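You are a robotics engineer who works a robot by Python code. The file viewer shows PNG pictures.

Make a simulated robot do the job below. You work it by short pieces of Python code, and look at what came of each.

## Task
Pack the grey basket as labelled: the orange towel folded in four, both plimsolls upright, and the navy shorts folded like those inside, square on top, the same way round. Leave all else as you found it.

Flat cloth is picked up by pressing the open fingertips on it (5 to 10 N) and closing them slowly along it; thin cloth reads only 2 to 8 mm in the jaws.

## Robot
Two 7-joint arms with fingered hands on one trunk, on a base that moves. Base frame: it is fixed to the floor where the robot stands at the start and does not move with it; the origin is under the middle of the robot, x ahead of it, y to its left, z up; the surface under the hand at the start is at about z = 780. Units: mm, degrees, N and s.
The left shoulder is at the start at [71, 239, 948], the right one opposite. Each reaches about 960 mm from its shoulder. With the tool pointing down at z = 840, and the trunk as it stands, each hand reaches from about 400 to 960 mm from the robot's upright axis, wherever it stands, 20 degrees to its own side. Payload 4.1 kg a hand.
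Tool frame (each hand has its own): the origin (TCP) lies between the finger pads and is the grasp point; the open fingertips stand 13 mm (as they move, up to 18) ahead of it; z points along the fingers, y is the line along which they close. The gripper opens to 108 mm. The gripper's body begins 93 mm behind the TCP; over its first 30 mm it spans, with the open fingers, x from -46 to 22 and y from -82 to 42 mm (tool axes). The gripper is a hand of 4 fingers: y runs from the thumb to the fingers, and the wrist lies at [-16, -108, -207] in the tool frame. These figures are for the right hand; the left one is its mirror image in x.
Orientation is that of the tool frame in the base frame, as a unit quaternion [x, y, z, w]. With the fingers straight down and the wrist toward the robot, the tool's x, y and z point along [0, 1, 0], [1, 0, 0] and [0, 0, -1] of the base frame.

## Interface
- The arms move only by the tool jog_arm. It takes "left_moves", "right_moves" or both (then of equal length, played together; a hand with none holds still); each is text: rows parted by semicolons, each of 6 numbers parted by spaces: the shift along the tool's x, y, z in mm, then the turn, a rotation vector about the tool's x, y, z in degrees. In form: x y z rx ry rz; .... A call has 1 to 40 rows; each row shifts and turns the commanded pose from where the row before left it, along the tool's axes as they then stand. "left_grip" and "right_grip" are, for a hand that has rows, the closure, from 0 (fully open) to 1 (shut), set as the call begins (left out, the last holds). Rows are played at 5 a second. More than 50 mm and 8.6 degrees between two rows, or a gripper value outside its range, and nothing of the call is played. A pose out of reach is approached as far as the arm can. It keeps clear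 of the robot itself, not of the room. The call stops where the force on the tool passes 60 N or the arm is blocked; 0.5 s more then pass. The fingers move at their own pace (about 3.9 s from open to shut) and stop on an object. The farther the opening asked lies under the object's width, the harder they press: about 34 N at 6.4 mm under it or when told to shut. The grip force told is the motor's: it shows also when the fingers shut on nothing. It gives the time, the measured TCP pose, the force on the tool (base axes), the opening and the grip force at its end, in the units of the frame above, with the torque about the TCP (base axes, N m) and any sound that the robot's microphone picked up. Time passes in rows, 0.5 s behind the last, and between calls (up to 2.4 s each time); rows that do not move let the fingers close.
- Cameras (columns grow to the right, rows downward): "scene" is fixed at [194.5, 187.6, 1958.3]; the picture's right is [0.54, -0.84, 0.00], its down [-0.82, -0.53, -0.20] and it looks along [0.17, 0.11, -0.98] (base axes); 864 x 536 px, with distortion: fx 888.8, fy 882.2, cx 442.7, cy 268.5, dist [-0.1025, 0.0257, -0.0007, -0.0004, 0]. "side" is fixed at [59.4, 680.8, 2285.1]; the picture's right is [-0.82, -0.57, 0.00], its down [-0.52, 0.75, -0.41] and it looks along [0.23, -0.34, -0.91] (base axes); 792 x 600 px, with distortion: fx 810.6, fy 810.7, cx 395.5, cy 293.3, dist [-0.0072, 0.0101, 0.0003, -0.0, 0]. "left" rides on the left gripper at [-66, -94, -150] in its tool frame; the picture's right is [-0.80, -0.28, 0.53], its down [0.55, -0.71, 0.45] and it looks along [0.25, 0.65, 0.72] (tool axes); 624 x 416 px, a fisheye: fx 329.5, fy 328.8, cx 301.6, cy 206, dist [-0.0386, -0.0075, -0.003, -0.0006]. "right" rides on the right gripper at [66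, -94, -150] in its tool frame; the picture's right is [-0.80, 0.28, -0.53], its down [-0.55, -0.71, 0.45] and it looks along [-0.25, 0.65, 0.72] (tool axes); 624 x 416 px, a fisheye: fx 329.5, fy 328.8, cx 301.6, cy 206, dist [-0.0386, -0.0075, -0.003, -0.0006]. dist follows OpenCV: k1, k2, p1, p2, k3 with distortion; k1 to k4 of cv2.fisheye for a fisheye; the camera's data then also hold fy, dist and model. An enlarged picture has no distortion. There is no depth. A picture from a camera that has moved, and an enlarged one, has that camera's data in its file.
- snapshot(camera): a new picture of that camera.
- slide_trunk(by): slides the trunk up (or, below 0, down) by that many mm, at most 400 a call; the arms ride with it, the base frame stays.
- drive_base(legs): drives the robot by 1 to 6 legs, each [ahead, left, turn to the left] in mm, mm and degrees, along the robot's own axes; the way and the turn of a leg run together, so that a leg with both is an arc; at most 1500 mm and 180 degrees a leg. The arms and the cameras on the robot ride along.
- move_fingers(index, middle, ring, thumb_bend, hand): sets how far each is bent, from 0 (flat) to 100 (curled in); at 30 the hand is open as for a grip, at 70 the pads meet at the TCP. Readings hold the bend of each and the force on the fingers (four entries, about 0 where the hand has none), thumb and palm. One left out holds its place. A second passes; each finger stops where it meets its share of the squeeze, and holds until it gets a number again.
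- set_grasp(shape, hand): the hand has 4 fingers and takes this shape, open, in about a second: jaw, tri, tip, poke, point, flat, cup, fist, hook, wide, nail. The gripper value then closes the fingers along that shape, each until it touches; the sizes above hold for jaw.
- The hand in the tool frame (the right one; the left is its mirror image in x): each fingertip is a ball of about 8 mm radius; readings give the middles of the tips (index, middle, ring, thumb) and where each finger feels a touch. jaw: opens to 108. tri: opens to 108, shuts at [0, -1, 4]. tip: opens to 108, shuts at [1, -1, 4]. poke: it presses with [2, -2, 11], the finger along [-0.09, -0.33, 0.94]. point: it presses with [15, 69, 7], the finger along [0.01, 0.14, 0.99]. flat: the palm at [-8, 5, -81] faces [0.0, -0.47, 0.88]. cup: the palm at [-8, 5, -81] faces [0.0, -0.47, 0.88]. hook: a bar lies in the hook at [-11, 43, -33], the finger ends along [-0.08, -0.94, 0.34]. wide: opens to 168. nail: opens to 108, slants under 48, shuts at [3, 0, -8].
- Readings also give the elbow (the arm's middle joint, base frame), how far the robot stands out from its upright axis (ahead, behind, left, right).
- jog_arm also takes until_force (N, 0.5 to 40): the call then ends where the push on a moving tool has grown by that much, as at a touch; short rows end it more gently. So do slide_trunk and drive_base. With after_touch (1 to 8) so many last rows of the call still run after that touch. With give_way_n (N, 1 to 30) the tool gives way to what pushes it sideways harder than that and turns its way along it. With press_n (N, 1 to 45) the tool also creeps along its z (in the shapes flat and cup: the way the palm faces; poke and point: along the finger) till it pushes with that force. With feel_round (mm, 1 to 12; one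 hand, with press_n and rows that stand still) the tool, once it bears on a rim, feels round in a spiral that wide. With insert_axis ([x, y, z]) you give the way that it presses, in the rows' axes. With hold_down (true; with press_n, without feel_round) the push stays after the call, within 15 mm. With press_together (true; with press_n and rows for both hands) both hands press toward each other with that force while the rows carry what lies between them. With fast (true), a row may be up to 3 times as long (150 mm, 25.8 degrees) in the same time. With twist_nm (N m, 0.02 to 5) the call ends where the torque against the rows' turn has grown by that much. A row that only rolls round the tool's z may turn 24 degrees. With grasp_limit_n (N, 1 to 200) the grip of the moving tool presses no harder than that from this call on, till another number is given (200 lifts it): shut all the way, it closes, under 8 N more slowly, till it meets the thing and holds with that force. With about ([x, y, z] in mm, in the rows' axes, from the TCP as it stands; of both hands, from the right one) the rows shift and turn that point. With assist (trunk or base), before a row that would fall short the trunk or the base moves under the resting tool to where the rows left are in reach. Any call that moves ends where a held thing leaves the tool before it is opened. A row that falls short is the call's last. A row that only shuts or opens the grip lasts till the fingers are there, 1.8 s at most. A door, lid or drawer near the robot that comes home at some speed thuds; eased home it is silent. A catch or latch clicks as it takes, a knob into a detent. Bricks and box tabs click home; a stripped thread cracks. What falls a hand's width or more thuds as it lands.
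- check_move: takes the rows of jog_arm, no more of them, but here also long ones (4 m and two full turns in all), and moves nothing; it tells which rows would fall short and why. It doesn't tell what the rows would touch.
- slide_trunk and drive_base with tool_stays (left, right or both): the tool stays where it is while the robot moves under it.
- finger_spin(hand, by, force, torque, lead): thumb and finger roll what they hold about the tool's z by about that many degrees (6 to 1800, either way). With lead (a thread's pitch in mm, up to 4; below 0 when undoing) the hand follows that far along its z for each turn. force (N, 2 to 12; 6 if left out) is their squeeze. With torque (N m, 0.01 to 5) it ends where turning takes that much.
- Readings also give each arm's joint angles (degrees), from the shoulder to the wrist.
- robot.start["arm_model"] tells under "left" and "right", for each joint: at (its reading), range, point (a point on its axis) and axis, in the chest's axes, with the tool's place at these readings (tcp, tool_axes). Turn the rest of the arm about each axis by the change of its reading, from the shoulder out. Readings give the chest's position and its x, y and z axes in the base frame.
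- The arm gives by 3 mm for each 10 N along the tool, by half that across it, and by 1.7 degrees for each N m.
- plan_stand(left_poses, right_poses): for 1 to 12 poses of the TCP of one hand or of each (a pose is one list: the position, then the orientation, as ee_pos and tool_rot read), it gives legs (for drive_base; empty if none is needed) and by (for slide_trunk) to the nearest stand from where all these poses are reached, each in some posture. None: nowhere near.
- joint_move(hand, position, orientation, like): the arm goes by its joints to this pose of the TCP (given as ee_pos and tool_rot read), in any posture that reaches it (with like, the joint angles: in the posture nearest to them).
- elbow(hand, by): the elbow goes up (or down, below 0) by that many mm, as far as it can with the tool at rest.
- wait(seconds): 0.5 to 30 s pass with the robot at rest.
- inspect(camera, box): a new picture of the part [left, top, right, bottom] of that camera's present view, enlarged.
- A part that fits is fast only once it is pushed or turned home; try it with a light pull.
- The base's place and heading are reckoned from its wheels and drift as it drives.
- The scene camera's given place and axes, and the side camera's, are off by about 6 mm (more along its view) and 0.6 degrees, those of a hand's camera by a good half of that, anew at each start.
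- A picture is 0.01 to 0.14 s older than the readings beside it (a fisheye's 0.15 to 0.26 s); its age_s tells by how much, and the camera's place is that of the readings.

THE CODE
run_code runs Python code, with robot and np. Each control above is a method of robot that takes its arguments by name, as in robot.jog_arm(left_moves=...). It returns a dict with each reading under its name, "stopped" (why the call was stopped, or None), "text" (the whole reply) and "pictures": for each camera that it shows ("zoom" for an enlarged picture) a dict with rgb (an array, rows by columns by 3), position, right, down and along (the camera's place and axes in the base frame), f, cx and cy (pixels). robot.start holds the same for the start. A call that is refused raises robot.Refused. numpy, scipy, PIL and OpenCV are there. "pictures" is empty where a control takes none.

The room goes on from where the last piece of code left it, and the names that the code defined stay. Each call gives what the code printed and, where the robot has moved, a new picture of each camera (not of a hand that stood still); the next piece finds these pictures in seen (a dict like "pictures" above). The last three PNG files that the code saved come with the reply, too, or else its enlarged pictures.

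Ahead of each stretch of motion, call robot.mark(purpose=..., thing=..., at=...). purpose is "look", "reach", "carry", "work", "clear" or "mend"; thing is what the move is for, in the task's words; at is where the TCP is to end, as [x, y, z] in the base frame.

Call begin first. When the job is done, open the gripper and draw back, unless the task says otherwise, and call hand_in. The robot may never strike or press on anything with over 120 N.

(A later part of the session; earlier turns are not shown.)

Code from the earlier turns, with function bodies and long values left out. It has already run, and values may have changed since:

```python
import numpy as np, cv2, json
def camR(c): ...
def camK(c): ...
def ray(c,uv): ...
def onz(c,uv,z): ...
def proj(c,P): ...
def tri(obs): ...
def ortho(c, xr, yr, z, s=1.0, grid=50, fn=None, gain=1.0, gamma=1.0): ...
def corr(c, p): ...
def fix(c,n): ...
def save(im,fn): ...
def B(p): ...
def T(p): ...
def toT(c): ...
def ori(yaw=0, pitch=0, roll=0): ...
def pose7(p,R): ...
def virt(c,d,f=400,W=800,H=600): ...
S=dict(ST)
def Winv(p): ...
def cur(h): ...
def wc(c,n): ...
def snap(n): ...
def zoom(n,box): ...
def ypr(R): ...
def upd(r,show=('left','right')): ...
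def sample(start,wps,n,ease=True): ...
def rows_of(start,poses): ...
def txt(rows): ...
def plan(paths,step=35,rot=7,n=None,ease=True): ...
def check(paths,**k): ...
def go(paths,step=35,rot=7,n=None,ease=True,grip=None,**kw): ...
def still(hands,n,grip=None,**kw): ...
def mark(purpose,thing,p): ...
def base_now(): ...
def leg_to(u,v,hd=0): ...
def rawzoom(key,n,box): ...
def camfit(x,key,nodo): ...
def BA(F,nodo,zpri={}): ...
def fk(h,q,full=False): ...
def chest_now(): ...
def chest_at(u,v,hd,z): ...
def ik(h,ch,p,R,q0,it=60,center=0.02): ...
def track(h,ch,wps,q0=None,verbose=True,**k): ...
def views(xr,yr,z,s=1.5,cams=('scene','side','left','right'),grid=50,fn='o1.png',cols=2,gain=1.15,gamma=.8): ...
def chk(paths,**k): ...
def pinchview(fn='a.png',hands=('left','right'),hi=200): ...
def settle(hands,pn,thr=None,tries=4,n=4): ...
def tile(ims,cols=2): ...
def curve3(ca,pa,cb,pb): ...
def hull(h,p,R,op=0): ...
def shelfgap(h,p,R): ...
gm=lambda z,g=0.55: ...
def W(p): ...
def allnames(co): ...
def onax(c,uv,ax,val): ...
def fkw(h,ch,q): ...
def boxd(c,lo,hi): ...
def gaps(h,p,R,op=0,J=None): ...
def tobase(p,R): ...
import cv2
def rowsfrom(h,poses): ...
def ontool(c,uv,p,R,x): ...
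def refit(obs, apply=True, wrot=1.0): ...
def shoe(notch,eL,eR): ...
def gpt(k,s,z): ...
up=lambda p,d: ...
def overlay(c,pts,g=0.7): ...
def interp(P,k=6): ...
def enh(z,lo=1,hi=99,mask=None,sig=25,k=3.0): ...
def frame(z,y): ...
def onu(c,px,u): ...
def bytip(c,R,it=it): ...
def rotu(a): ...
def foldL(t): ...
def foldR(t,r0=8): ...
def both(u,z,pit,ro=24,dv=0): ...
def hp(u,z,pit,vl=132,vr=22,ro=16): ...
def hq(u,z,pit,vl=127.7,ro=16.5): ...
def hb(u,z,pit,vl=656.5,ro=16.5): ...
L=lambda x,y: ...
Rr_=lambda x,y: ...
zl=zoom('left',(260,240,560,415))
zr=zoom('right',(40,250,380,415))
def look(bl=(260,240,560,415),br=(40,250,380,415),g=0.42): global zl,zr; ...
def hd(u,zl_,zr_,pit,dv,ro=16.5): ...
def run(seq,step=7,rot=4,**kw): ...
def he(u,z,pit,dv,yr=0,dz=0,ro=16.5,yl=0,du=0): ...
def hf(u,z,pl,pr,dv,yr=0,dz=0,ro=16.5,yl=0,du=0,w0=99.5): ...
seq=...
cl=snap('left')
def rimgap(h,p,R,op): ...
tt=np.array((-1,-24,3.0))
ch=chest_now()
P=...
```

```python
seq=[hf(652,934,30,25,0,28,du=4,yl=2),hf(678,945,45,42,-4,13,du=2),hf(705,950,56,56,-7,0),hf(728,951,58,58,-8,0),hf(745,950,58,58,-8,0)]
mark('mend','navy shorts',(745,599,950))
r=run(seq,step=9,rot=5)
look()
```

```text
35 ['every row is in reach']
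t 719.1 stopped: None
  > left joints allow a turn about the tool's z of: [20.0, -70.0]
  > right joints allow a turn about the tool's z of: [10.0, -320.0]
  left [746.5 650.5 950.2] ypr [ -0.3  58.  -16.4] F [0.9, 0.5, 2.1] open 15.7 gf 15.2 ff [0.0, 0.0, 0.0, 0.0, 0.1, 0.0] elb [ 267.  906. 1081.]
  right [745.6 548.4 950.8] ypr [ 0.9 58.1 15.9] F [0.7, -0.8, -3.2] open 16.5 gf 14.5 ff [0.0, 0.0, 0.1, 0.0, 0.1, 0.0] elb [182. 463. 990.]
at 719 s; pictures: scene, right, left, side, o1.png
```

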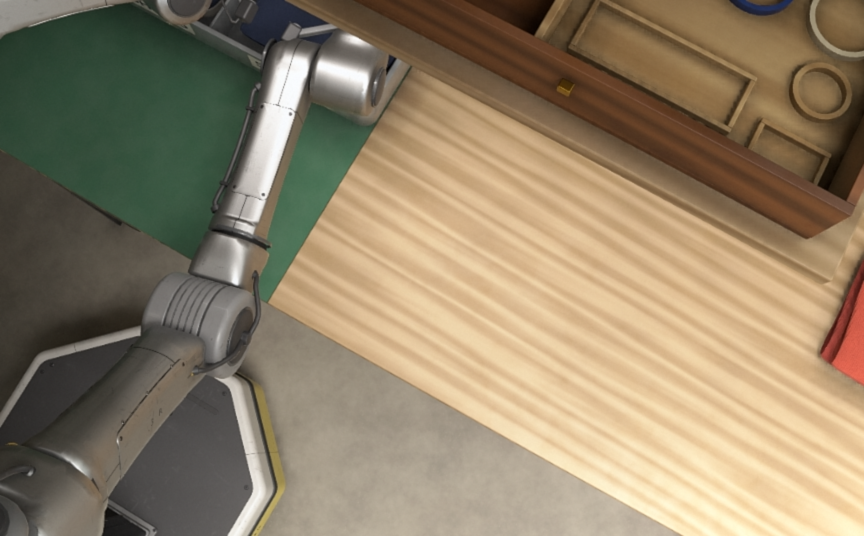

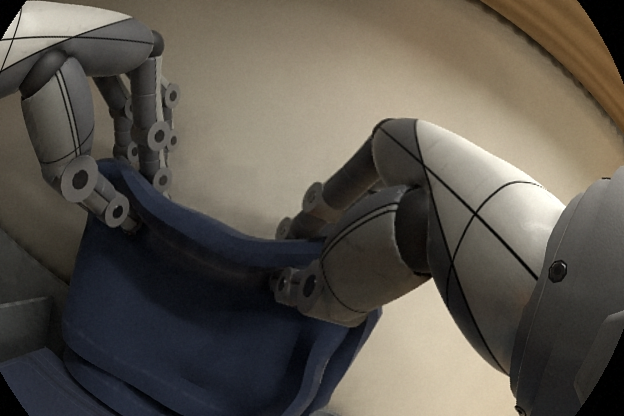

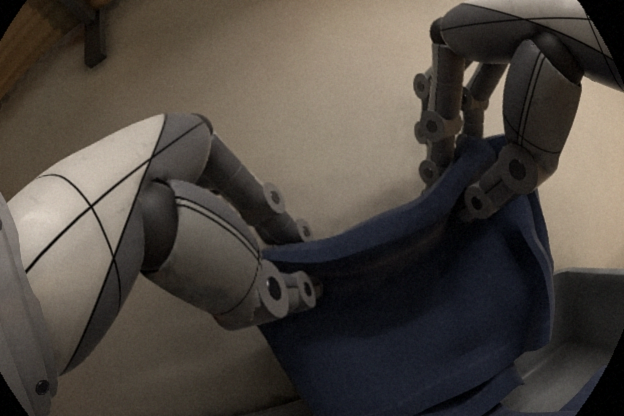

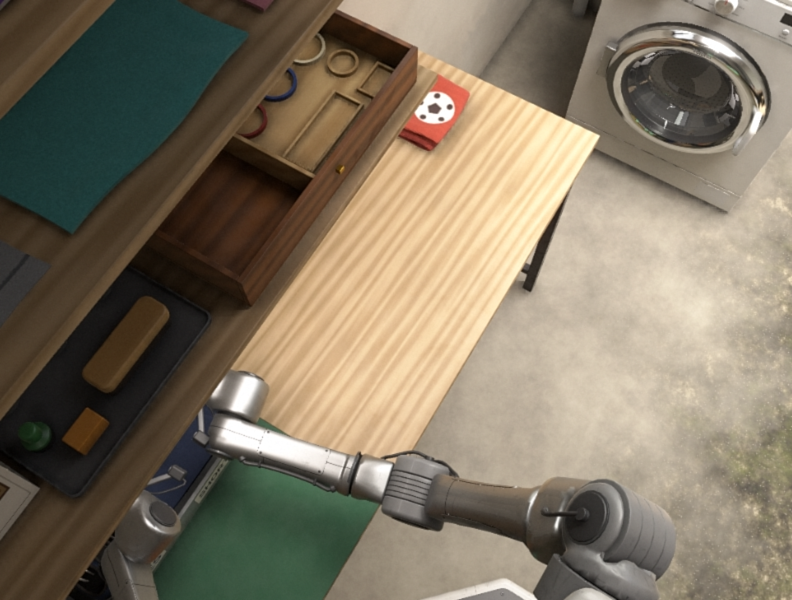

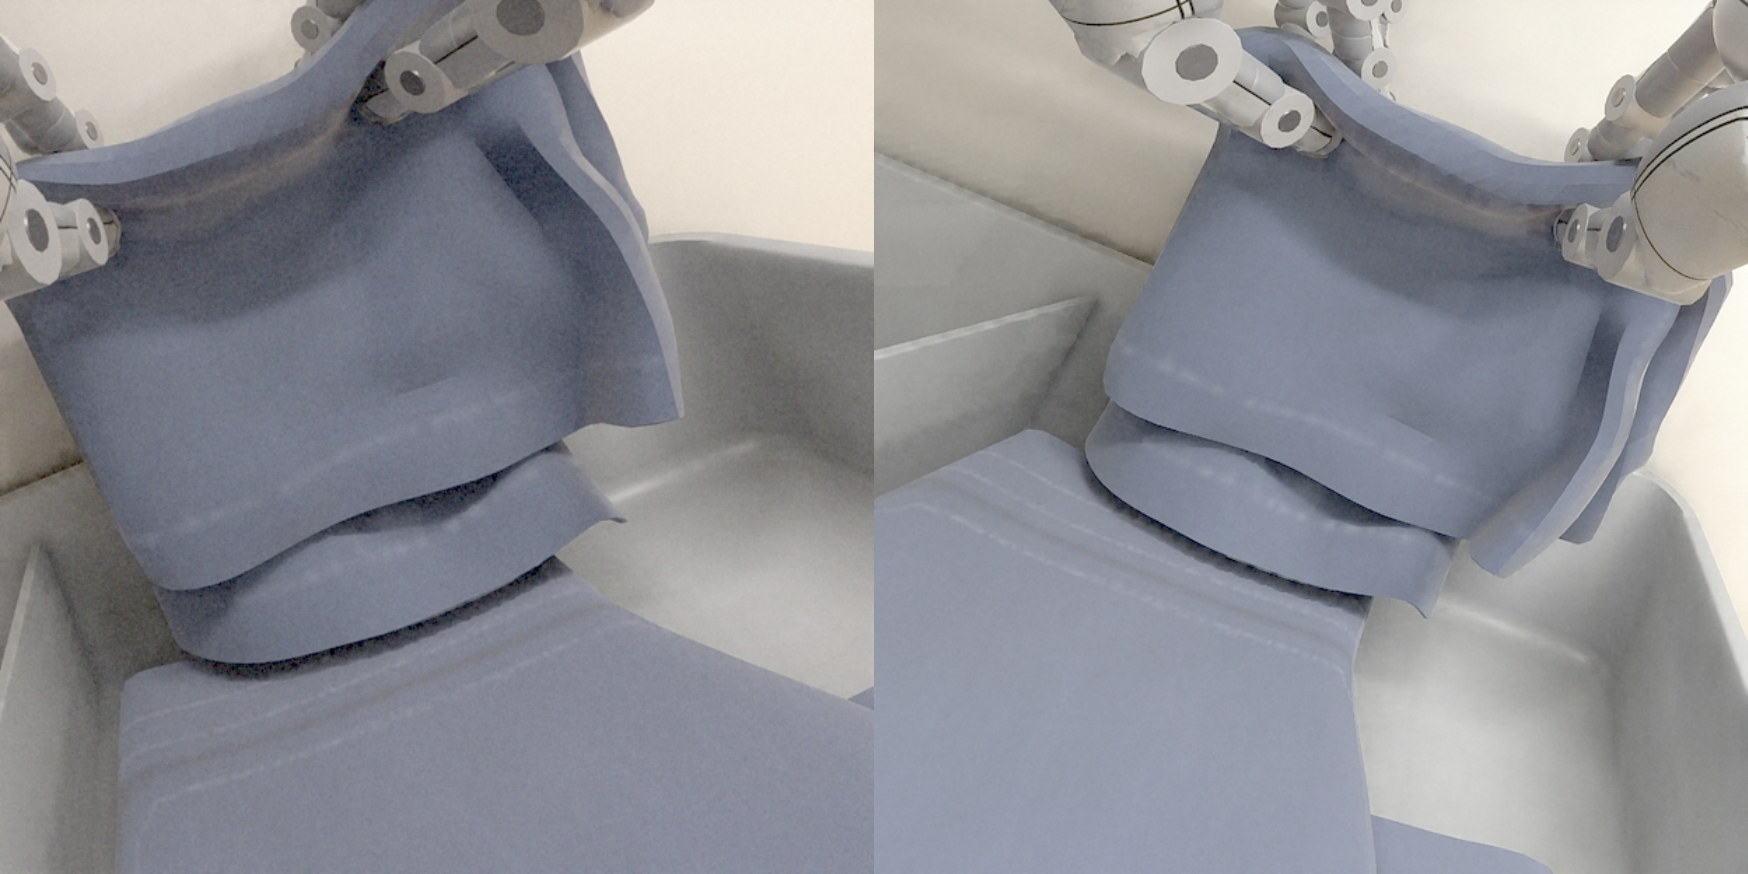

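```python
print('tip',tri([(zl,L(681,416)),(zr,Rr_(1502,577))]))
print('tip b',tri([(zl,L(650,427)),(zr,Rr_(1472,556))]))
print('valley bottom',tri([(zl,L(585,424)),(zr,Rr_(1470,538))]))
print('valley top',tri([(zl,L(472,142)),(zr,Rr_(1601,318))]))
print('kink',tri([(zl,L(455,378)),(zr,Rr_(1440,442))]))
print('edge top',tri([(zl,L(580,170)),(zr,Rr_(1632,378))]))
print('hem left',tri([(zl,L(155,583)),(zr,Rr_(1106,390))]))
print('waist right corner',tri([(zl,L(627,521)),(zr,Rr_(1425,617))]))
for z in(816,): print(z,[onz(zl,L(*p),z)[:2].round(0).tolist() for p in[(190,654),(260,663),(360,640),(450,610),(530,570)]],[onz(zr,Rr_(*p),z)[:2].round(0).tolist() for p in[(1088,460),(1140,511),(1220,554),(1300,582),(1360,594)]])
print(S['right_fingertips'],S['left_fingertips'])
```

```text
tip (array([717.9, 533.2, 845.9]), [0.3, 0.3])
tip b (array([712.4, 544.4, 851. ]), [0.5, 0.5])
valley bottom (array([740.5, 543.5, 837.2]), [0.1, 0.1])
valley top (array([751.2, 528.5, 916.5]), [0.8, 0.8])
kink (array([754.8, 565.5, 853.1]), [0.1, 0.1])
edge top (array([736.8, 513. , 903. ]), [1.4, 1.4])
hem left (array([748.6, 676. , 833.7]), [1.3, 1.3])
waist right corner (array([736.3, 547.6, 814.5]), [0.2, 0.2])
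816 [[746.0, 673.0], [735.0, 654.0], [731.0, 626.0], [730.0, 602.0], [732.0, 578.0]] [[742.0, 667.0], [732.0, 641.0], [729.0, 612.0], [730.0, 587.0], [733.0, 569.0]]
[[9.9, 8.4, 6.6], [-10.1, 35.7, 3.1], [-27.3, 14.0, -0.1], [1.0, -9.2, 1.6]] [[-9.5, 4.7, 5.5], [9.8, 35.1, 4.3], [27.1, 14.3, 0.1], [0.1, -12.7, 2.3]]
at 719 s; pictures: none, as the robot has not moved
```

```python
def hg(u,z,p,dv,yr=0,pr=None): return hf(u,z,p,p if pr is None else pr,dv,yr)
seq=[hg(738,966,58,-8),hg(722,969,58,-8),hg(702,962,59,-8),hg(690,956,59,-8),hg(681,948,59,-8),hg(681,943,59,-8),hg(692,941,59,-8),hg(692,936,59,-8),hg(679,932.5,58,-8),hg(666,928,57,-5),hg(651,921,56,-1),hg(638,911,54,2)]
mark('carry','navy shorts',(598,607,852))
r=run(seq,step=8,rot=4)
look(bl=(280,220,570,400),br=(60,230,390,415),g=0.38)
```

```text
31 ['every row is in reach']
t 725.9 stopped: None
  > left joints allow a turn about the tool's z of: [140.0, -50.0]
  > right joints allow a turn about the tool's z of: [0.0, -320.0]
  left [637.2 658.5 911.2] ypr [ -0.   54.1 -16.4] F [1.1, 0.6, 3.6] open 15.7 gf 15.3 ff [0.0, 0.0, 0.0, 0.0, 0.1, 0.0] elb [ 195.  974. 1004.]
  right [638.2 559.4 910.8] ypr [ 0.1 54.5 16.3] F [1.2, -2.5, -0.9] open 16.0 gf 15.1 ff [0.0, 0.0, 0.1, 0.0, 0.0, 0.0] elb [ 76. 474. 927.]
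at 726 s; pictures: scene, right, left, side, o1.png
```

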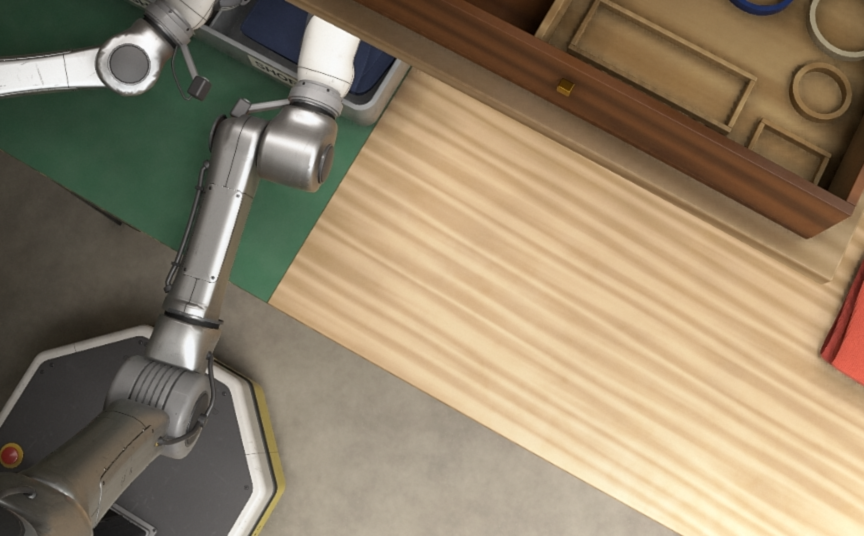

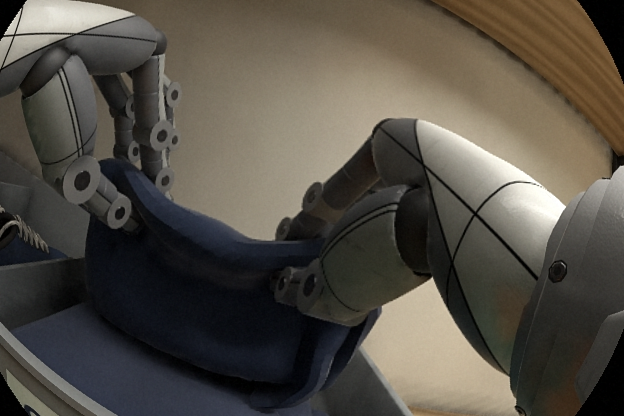

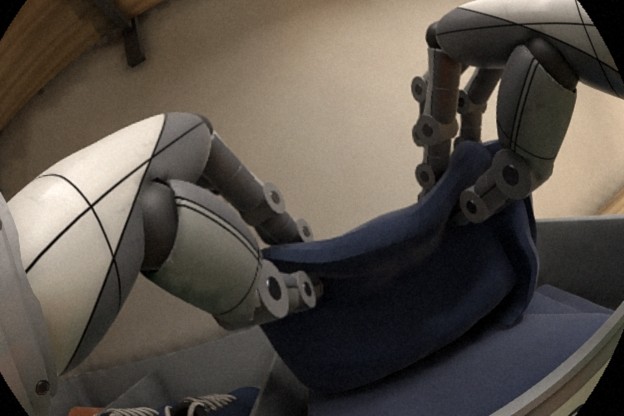

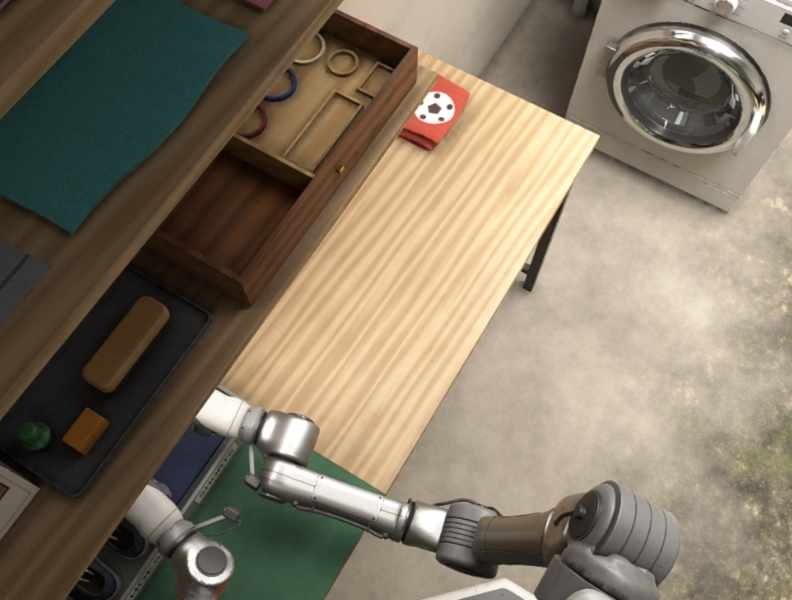

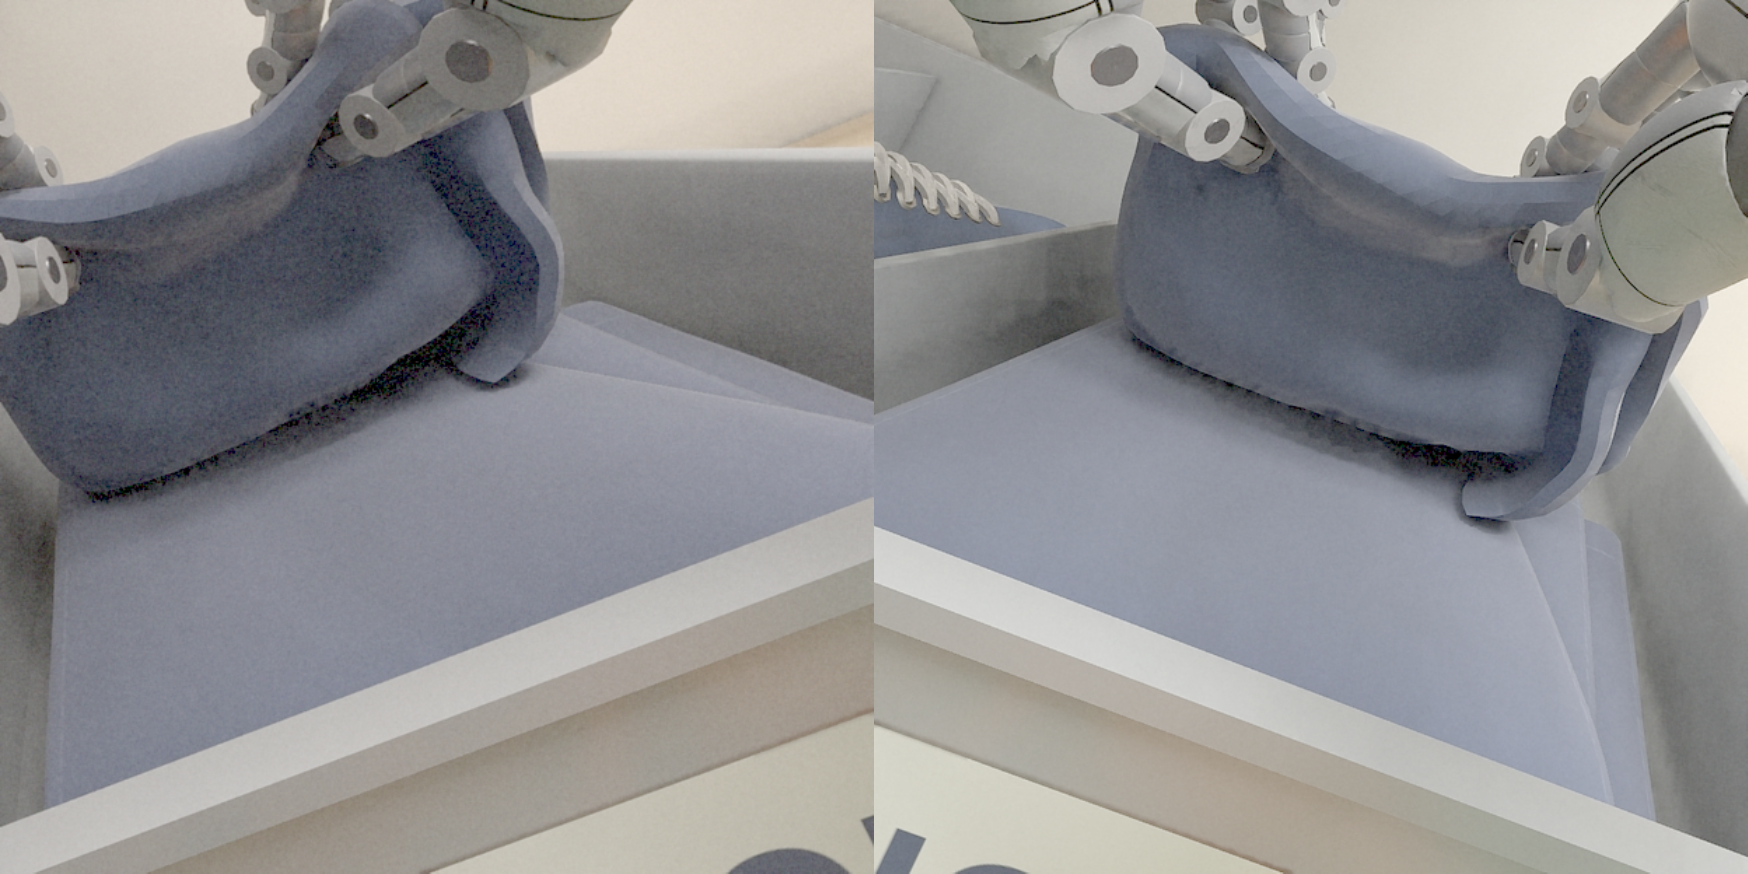

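```python
seq=[hg(622,894,47,2,5),hg(607,874,38,2,14),hg(598,854,29,1,24)]
print([(rimgap('left',*s[0],8),rimgap('right',*s[1],8)) for s in seq[-1:]])
r=run(seq,step=8,rot=4)
cl=snap('left'); cr=snap('right')
look(bl=(230,130,580,400),br=(80,120,440,415),g=0.45)
```

```text
[({'front': (0, 7), 'right': (170, 0), 'div': (22, 1), 'far': (161, 4)}, {'front': (10, 7), 'right': (28, 8), 'div': (134, 0), 'far': (141, 4)})]
12 ['every row is in reach']
t 728.9 stopped: None
  > left joints allow a turn about the tool's z of: [350.0, -140.0]
  > right joints allow a turn about the tool's z of: [190.0, -90.0]
  left [597.1 656.9 853.5] ypr [ -0.1  28.9 -16.3] F [0.6, 1.5, 4.4] open 15.4 gf 15.4 ff [0.1, 0.0, 0.0, 0.1, 0.0, 0.0] elb [ 188.  987. 1002.]
  right [599.  557.9 853.7] ypr [23.6 29.3 16.9] F [0.4, 0.3, -1.8] open 15.7 gf 15.1 ff [0.0, 0.1, 0.0, 0.0, 0.0, 0.1] elb [ 151.  260. 1016.]
at 729 s; pictures: scene, right, left, side, o1.png
```

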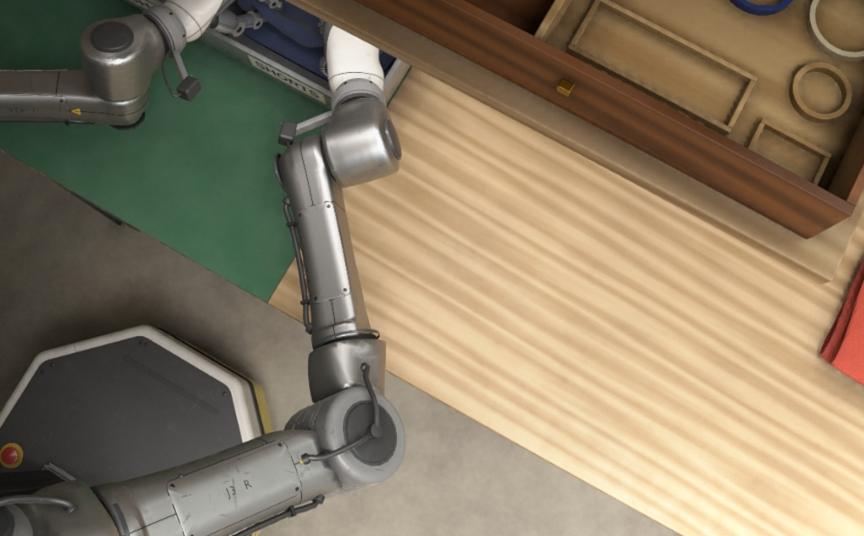

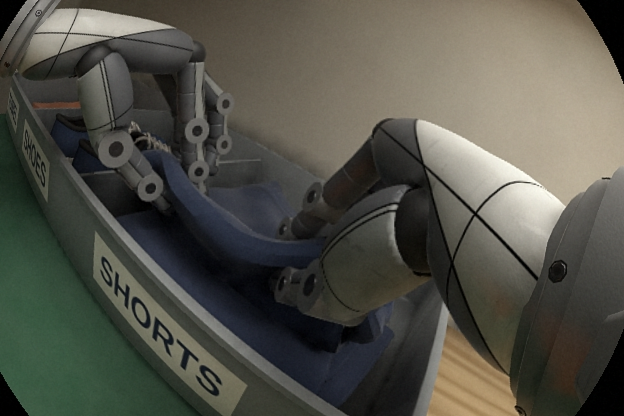

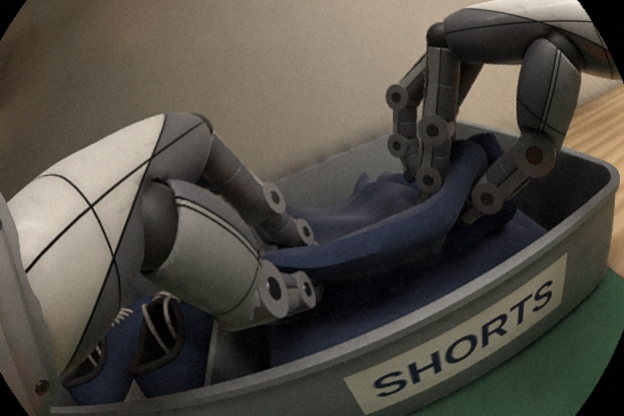

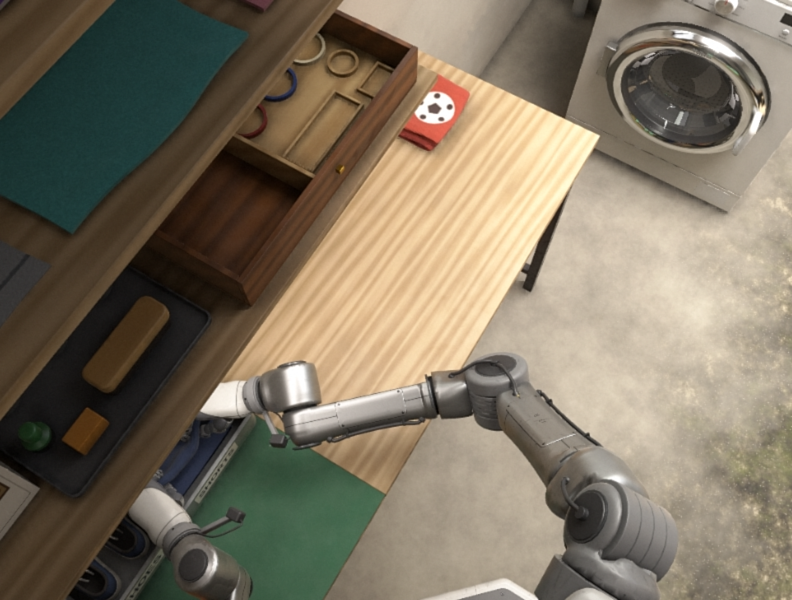

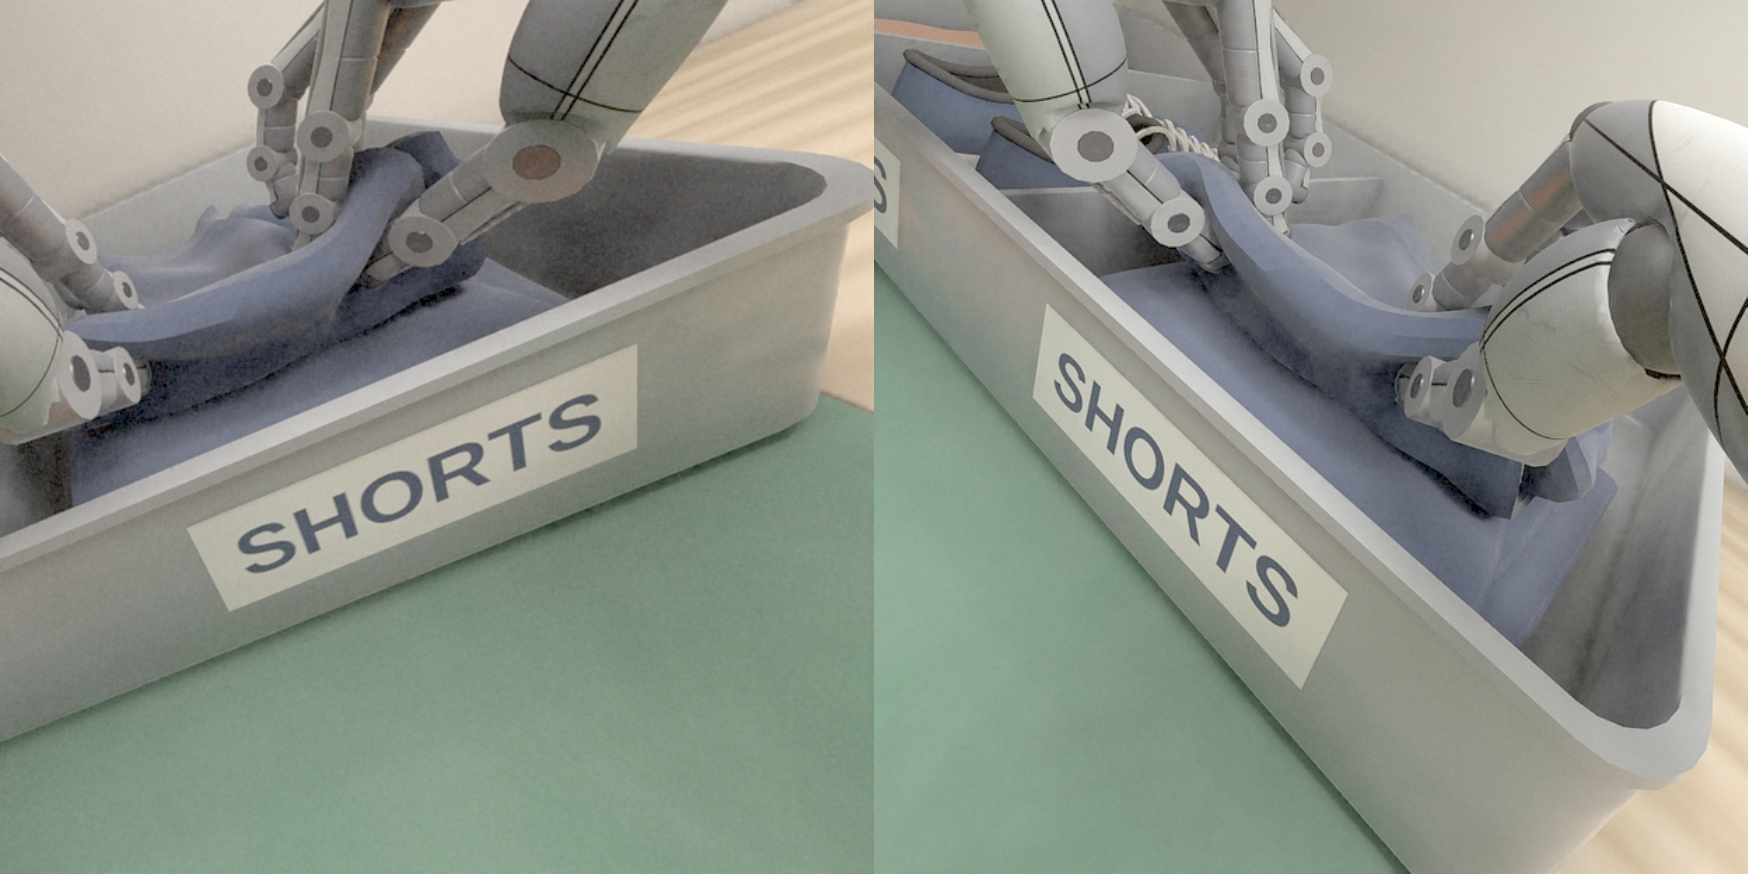

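```python
a1=zoom('left',(290,150,430,240)); a2=zoom('right',(200,160,310,240))
b1=zoom('left',(420,180,540,270)); b2=zoom('right',(290,300,400,380))
save(tile([cv2.resize(gm(x,0.42),None,fx=1.3,fy=1.3) for x in(a1,a2,b1,b2)]),'o1.png')
```

```text
at 729 s; pictures: o1.png
```

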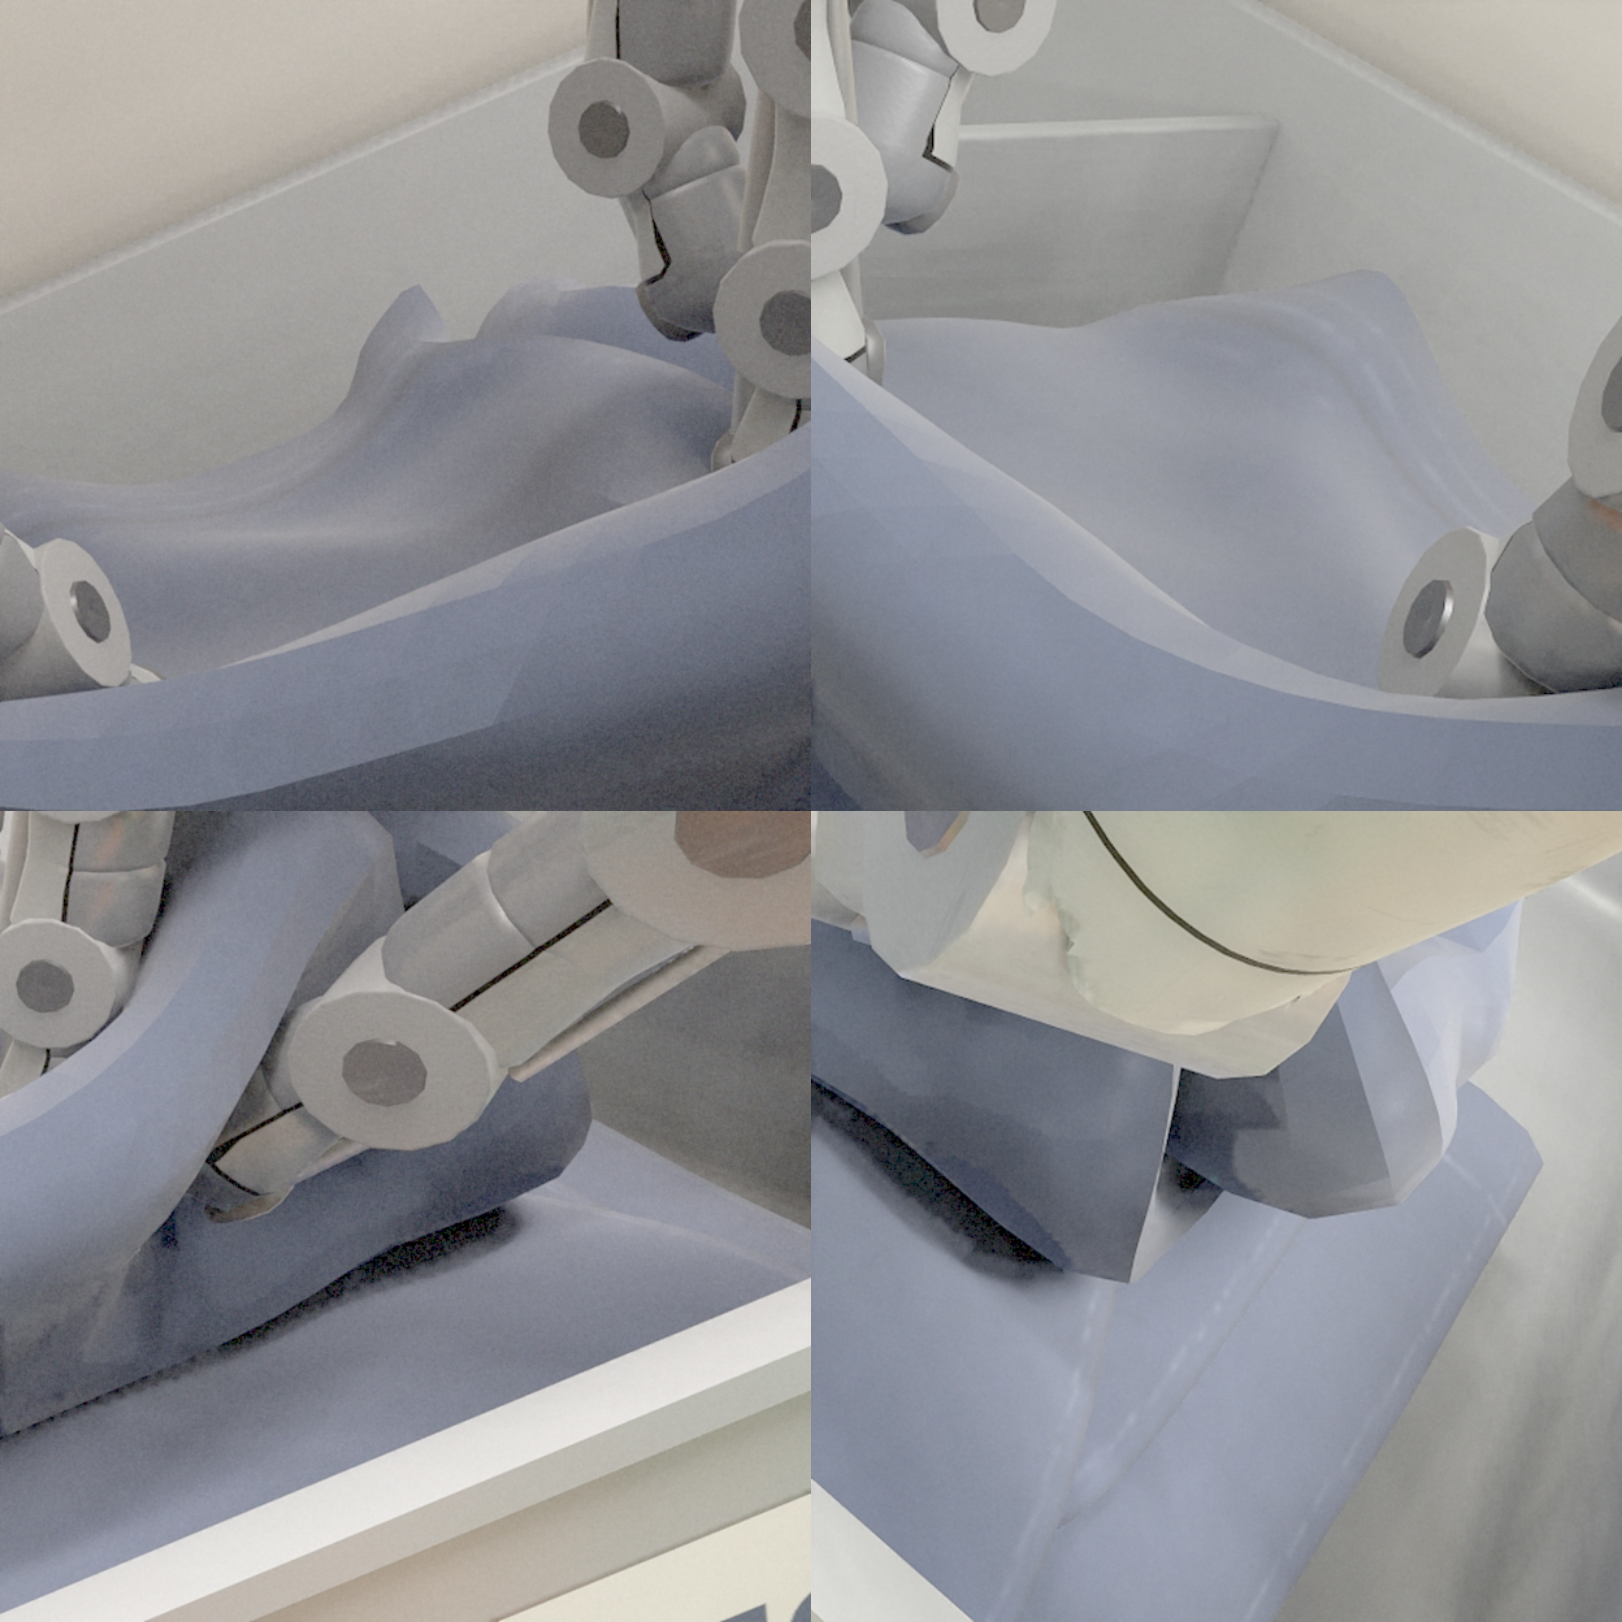

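```python
k2=1/1.3
def alongray(c,px,us): return [onu(c,px,u).round().tolist() for u in us]
print('waist left corner',alongray(a2,((1370-811)*k2,270*k2),(720,735,750,765)))
print('left hump',alongray(a2,((1230-811)*k2,295*k2),(690,705,720,735)))
print('left dip',alongray(a2,((1070-811)*k2,328*k2),(660,675,690,705)))
print('waist right tip',alongray(a1,(415*k2,287*k2),(700,715,730,745)))
print('inner waist right',alongray(a1,(530*k2,282*k2),(700,715,730,745)))
print('right hump',alongray(a1,(540*k2,335*k2),(660,675,690,705)))
print('saddle edge',alongray(a1,(130*k2,484*k2),(715,730,745,760)))
print('heel corner',tri([(b1,(560*k2,(1178-811)*k2)),(b2,((1130-811)*k2,(1282-811)*k2))]))
print('inner leg heel',[onz(b2,((1400-811)*k2,(1202-811)*k2),z).round() for z in(812,822)])
```

```text
waist left corner [[720.0, 656.0, 851.0], [735.0, 664.0, 846.0], [750.0, 672.0, 840.0], [765.0, 679.0, 835.0]]
left hump [[690.0, 657.0, 849.0], [705.0, 666.0, 843.0], [720.0, 675.0, 837.0], [735.0, 684.0, 830.0]]
left dip [[660.0, 658.0, 847.0], [675.0, 669.0, 840.0], [690.0, 679.0, 833.0], [705.0, 689.0, 825.0]]
waist right tip [[700.0, 585.0, 854.0], [715.0, 582.0, 848.0], [730.0, 579.0, 843.0], [745.0, 576.0, 837.0]]
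inner waist right [[700.0, 568.0, 847.0], [715.0, 564.0, 841.0], [730.0, 560.0, 835.0], [745.0, 556.0, 829.0]]
right hump [[660.0, 580.0, 855.0], [675.0, 576.0, 849.0], [690.0, 572.0, 842.0], [705.0, 568.0, 836.0]]
saddle edge [[715.0, 638.0, 836.0], [730.0, 638.0, 830.0], [745.0, 638.0, 824.0], [760.0, 638.0, 818.0]]
heel corner (array([602.8, 511.1, 815.2]), [2.1, 2.1])
inner leg heel [array([646., 493., 812.]), array([632., 494., 822.])]
at 729 s; pictures: none, as the robot has not moved
```

```python
r=upd(robot.slide_trunk(by=-150,tool_stays='both'))
def thumbvec(h,op): return np.array((1.0 if h=='right' else -1.0,-(op/2+8.5),3.0))*np.array((-1 if op>20 else 1,1,1))
pL,RLc=cur('left'); pR,RRc=cur('right')
print('thumbs',pL+RLc@np.array(S['left_fingertips'][3]),pR+RRc@np.array(S['right_fingertips'][3]))
tL=thumbvec('left',41); tR=thumbvec('right',54)
WL=[(np.array((598,657,854.)),ori(0,25,-15)),bytip((566,657,846),ori(0,20,-13),tL),bytip((556,656,859),ori(0,17,-11),tL),bytip((545,655,877),ori(0,13,-9),tL),bytip((548,653,888),ori(0,6,-7),tL),bytip((572,651,868),ori(0,0,-7),tL)]
WR=[(np.array((601,559,853.)),ori(27,29,15)),bytip((582,548,838),ori(36,30,12),tR),bytip((584,546,833),ori(50,32,7),tR),bytip((587,546,830),ori(62,33,3),tR),bytip((590,546,828),ori(72,34,0),tR),bytip((592,546,828),ori(78,34,-3),tR)]
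for a,b in zip(WL,WR): print(a[0].round(),rimgap('left',*a,41),'|',b[0].round(),rimgap('right',*b,54))
def handgap(a,b,oa,ob): return min((np.linalg.norm(c-d)-r-s,i,j) for i,(c,r) in enumerate(hull('left',*a,oa)) for j,(d,s) in enumerate(hull('right',*b,ob)))
print([np.round(handgap(a,b,41,54)).tolist() for a,b in zip(WL,WR)])
press=bytip((572,651,826),ori(0,0,-7),tL)
SW=[bytip((u,v,z),ori(y,p,r_),tR) for u,v,z,y,p,r_ in((620,546,828,78,34,-5),(655,546,828,76,34,-9),(685,542,827,73,33,-13),(712,536,827,70,31,-17))]
print([np.round(handgap(press,b,41,54)).tolist() for b in [WR[-1]]+SW],[rimgap('right',*b,54) for b in SW])
_=track('right',chest_now(),WR+SW)
chk({'left':WL,'right':WR},step=8,rot=5)
```

```text
t 731.9 stopped: None
  left [597.8 657.1 854.4] ypr [ -0.1  28.9 -16.4] F [0.6, 0.4, 1.9] open 15.4 gf 14.8 ff [0.1, 0.1, 0.0, 0.0, 0.0, 0.1] elb [ 236. 1017.  914.]
  right [598.9 558.  854.8] ypr [23.8 29.3 16.7] F [0.9, 0.5, -1.1] open 15.7 gf 14.5 ff [0.1, 0.1, 0.1, 0.0, 0.0, 0.0] elb [175. 220. 922.]
thumbs [587.7 656.6 846.3] [591.6 556.3 849.2]
[598. 657. 854.] {'front': (-1, 7), 'right': (170, 0), 'div': (25, 1), 'far': (147, 1)} | [601. 559. 853.] {'front': (6, 7), 'right': (28, 8), 'div': (125, 0), 'far': (129, 4)}
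[592. 657. 859.] {'front': (7, 7), 'right': (170, 0), 'div': (26, 1), 'far': (152, 1)} | [605. 565. 858.] {'front': (17, 7), 'right': (31, 7), 'div': (117, 0), 'far': (123, 4)}
[583. 656. 870.] {'front': (17, 2), 'right': (169, 0), 'div': (34, 1), 'far': (160, 4)} | [602. 568. 854.] {'front': (22, 7), 'right': (25, 7), 'div': (110, 0), 'far': (128, 4)}
[573. 654. 887.] {'front': (15, 2), 'right': (170, 0), 'div': (46, 1), 'far': (168, 4)} | [599. 571. 852.] {'front': (29, 7), 'right': (23, 7), 'div': (104, 0), 'far': (132, 4)}
[577. 652. 894.] {'front': (25, 2), 'right': (169, 0), 'div': (51, 1), 'far': (158, 4)} | [598. 573. 850.] {'front': (37, 7), 'right': (21, 7), 'div': (102, 0), 'far': (137, 4)}
[601. 650. 871.] {'front': (34, 2), 'right': (164, 0), 'div': (34, 1), 'far': (129, 3)} | [597. 573. 850.] {'front': (40, 7), 'right': (21, 7), 'div': (101, 0), 'far': (142, 4)}
[[47.0, 0.0, 0.0], [38.0, 0.0, 0.0], [30.0, 0.0, 0.0], [30.0, 0.0, 0.0], [29.0, 0.0, 0.0], [28.0, 0.0, 1.0]]
[[29.0, 3.0, 1.0], [24.0, 3.0, 0.0], [17.0, 3.0, 0.0], [37.0, 3.0, 3.0], [53.0, 3.0, 3.0]] [{'front': (37, 11), 'right': (21, 7), 'div': (101, 0), 'far': (116, 4)}, {'front': (30, 11), 'right': (22, 7), 'div': (101, 0), 'far': (83, 4)}, {'front': (30, 11), 'right': (21, 7), 'div': (104, 0), 'far': (55, 4)}, {'front': (38, 11), 'right': (18, 7), 'div': (108, 0), 'far': (27, 1)}]
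    [601. 559. 853.] q [ 41.  43. -46.  99.  39. -30.  35.] err 0.0 mg 45 elb [186. 215. 934.]
    [605.4 565.4 858.5] q [ 48.  47. -54.  96.  53. -22.  25.] err 0.0 mg 48 elb [206. 203. 977.]
    [601.8 568.2 854.4] q [ 61.  53. -69.  93.  99. -12. -16.] err 0.0 mg 51 elb [ 233.  196. 1054.]
    [599.5 571.2 851.9] q [ 53.  46. -49.  85. 110. -33. -43.] err 0.0 mg 54 elb [228. 216. 998.]
    [597.6 572.7 850.3] q [ 51.  40. -39.  78. 114. -47. -56.] err 0.0 mg 50 elb [233. 241. 975.]
    [596.6 573.4 850.3] q [ 50.  37. -34.  75. 112. -54. -62.] err 0.0 mg 52 elb [236. 255. 965.]
    [624.6 573.5 850.3] q [ 52.  34. -31.  68. 109. -57. -65.] err 0.0 mg 55 elb [249. 280. 964.]
    [660.3 573.4 850.2] q [ 54.  30. -28.  63. 104. -55. -67.] err 0.0 mg 53 elb [260. 302. 965.]
    [691.7 569.5 848.6] q [ 55.  28. -27.  60.  99. -50. -67.] err 0.0 mg 51 elb [266. 317. 967.]
    [720.2 564.  847.5] q [ 57.  26. -28.  57.  93. -45. -65.] err 0.0 mg 49 elb [273. 329. 972.]
25 rows: ['every row is in reach']
at 732 s; pictures: scene, side
```

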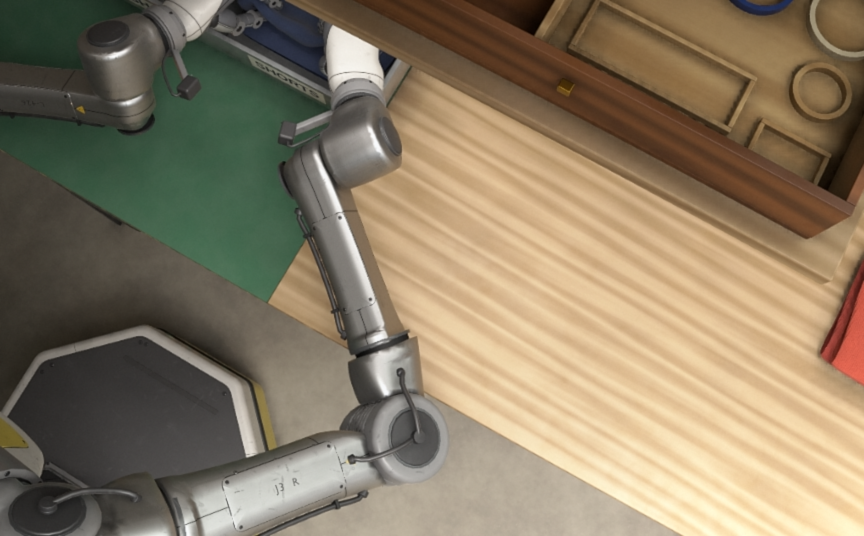

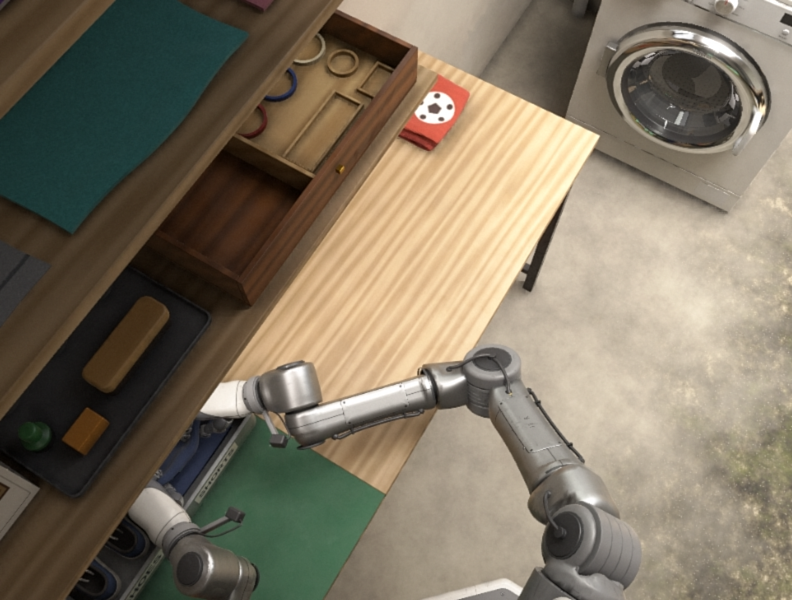

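```python
mark('clear','navy shorts',(598,610,858))
r=go({'left':[(np.array((597,657,856.)),ori(0,23,-14)),WL[1]],'right':[(np.array((601,560,855.)),ori(28,29,15)),WR[1]]},n=9,ease=False,grip={'left':0.62,'right':0.5})
look(bl=(230,130,580,400),br=(80,120,440,415),g=0.45)
```

```text
t 734.9 stopped: None
  > left joints allow a turn about the tool's z of: [360.0, -100.0]
  > right joints allow a turn about the tool's z of: [80.0, 0.0]
  left [592.6 657.3 857.7] ypr [  0.2  19.9 -13.3] F [-0.1, 2.5, 2.5] open 41.2 gf 0.1 ff [0.0, 0.0, 0.0, 0.0, 0.0, 0.0] elb [ 255. 1008.  937.]
  right [605.7 565.3 857.5] ypr [36.  29.6 12.2] F [1.5, -2.3, -2.0] open 53.8 gf 0.1 ff [0.0, 0.0, 0.0, 0.1, 0.0, 0.0] elb [203. 203. 980.]
at 735 s; pictures: scene, right, left, side, o1.png
```

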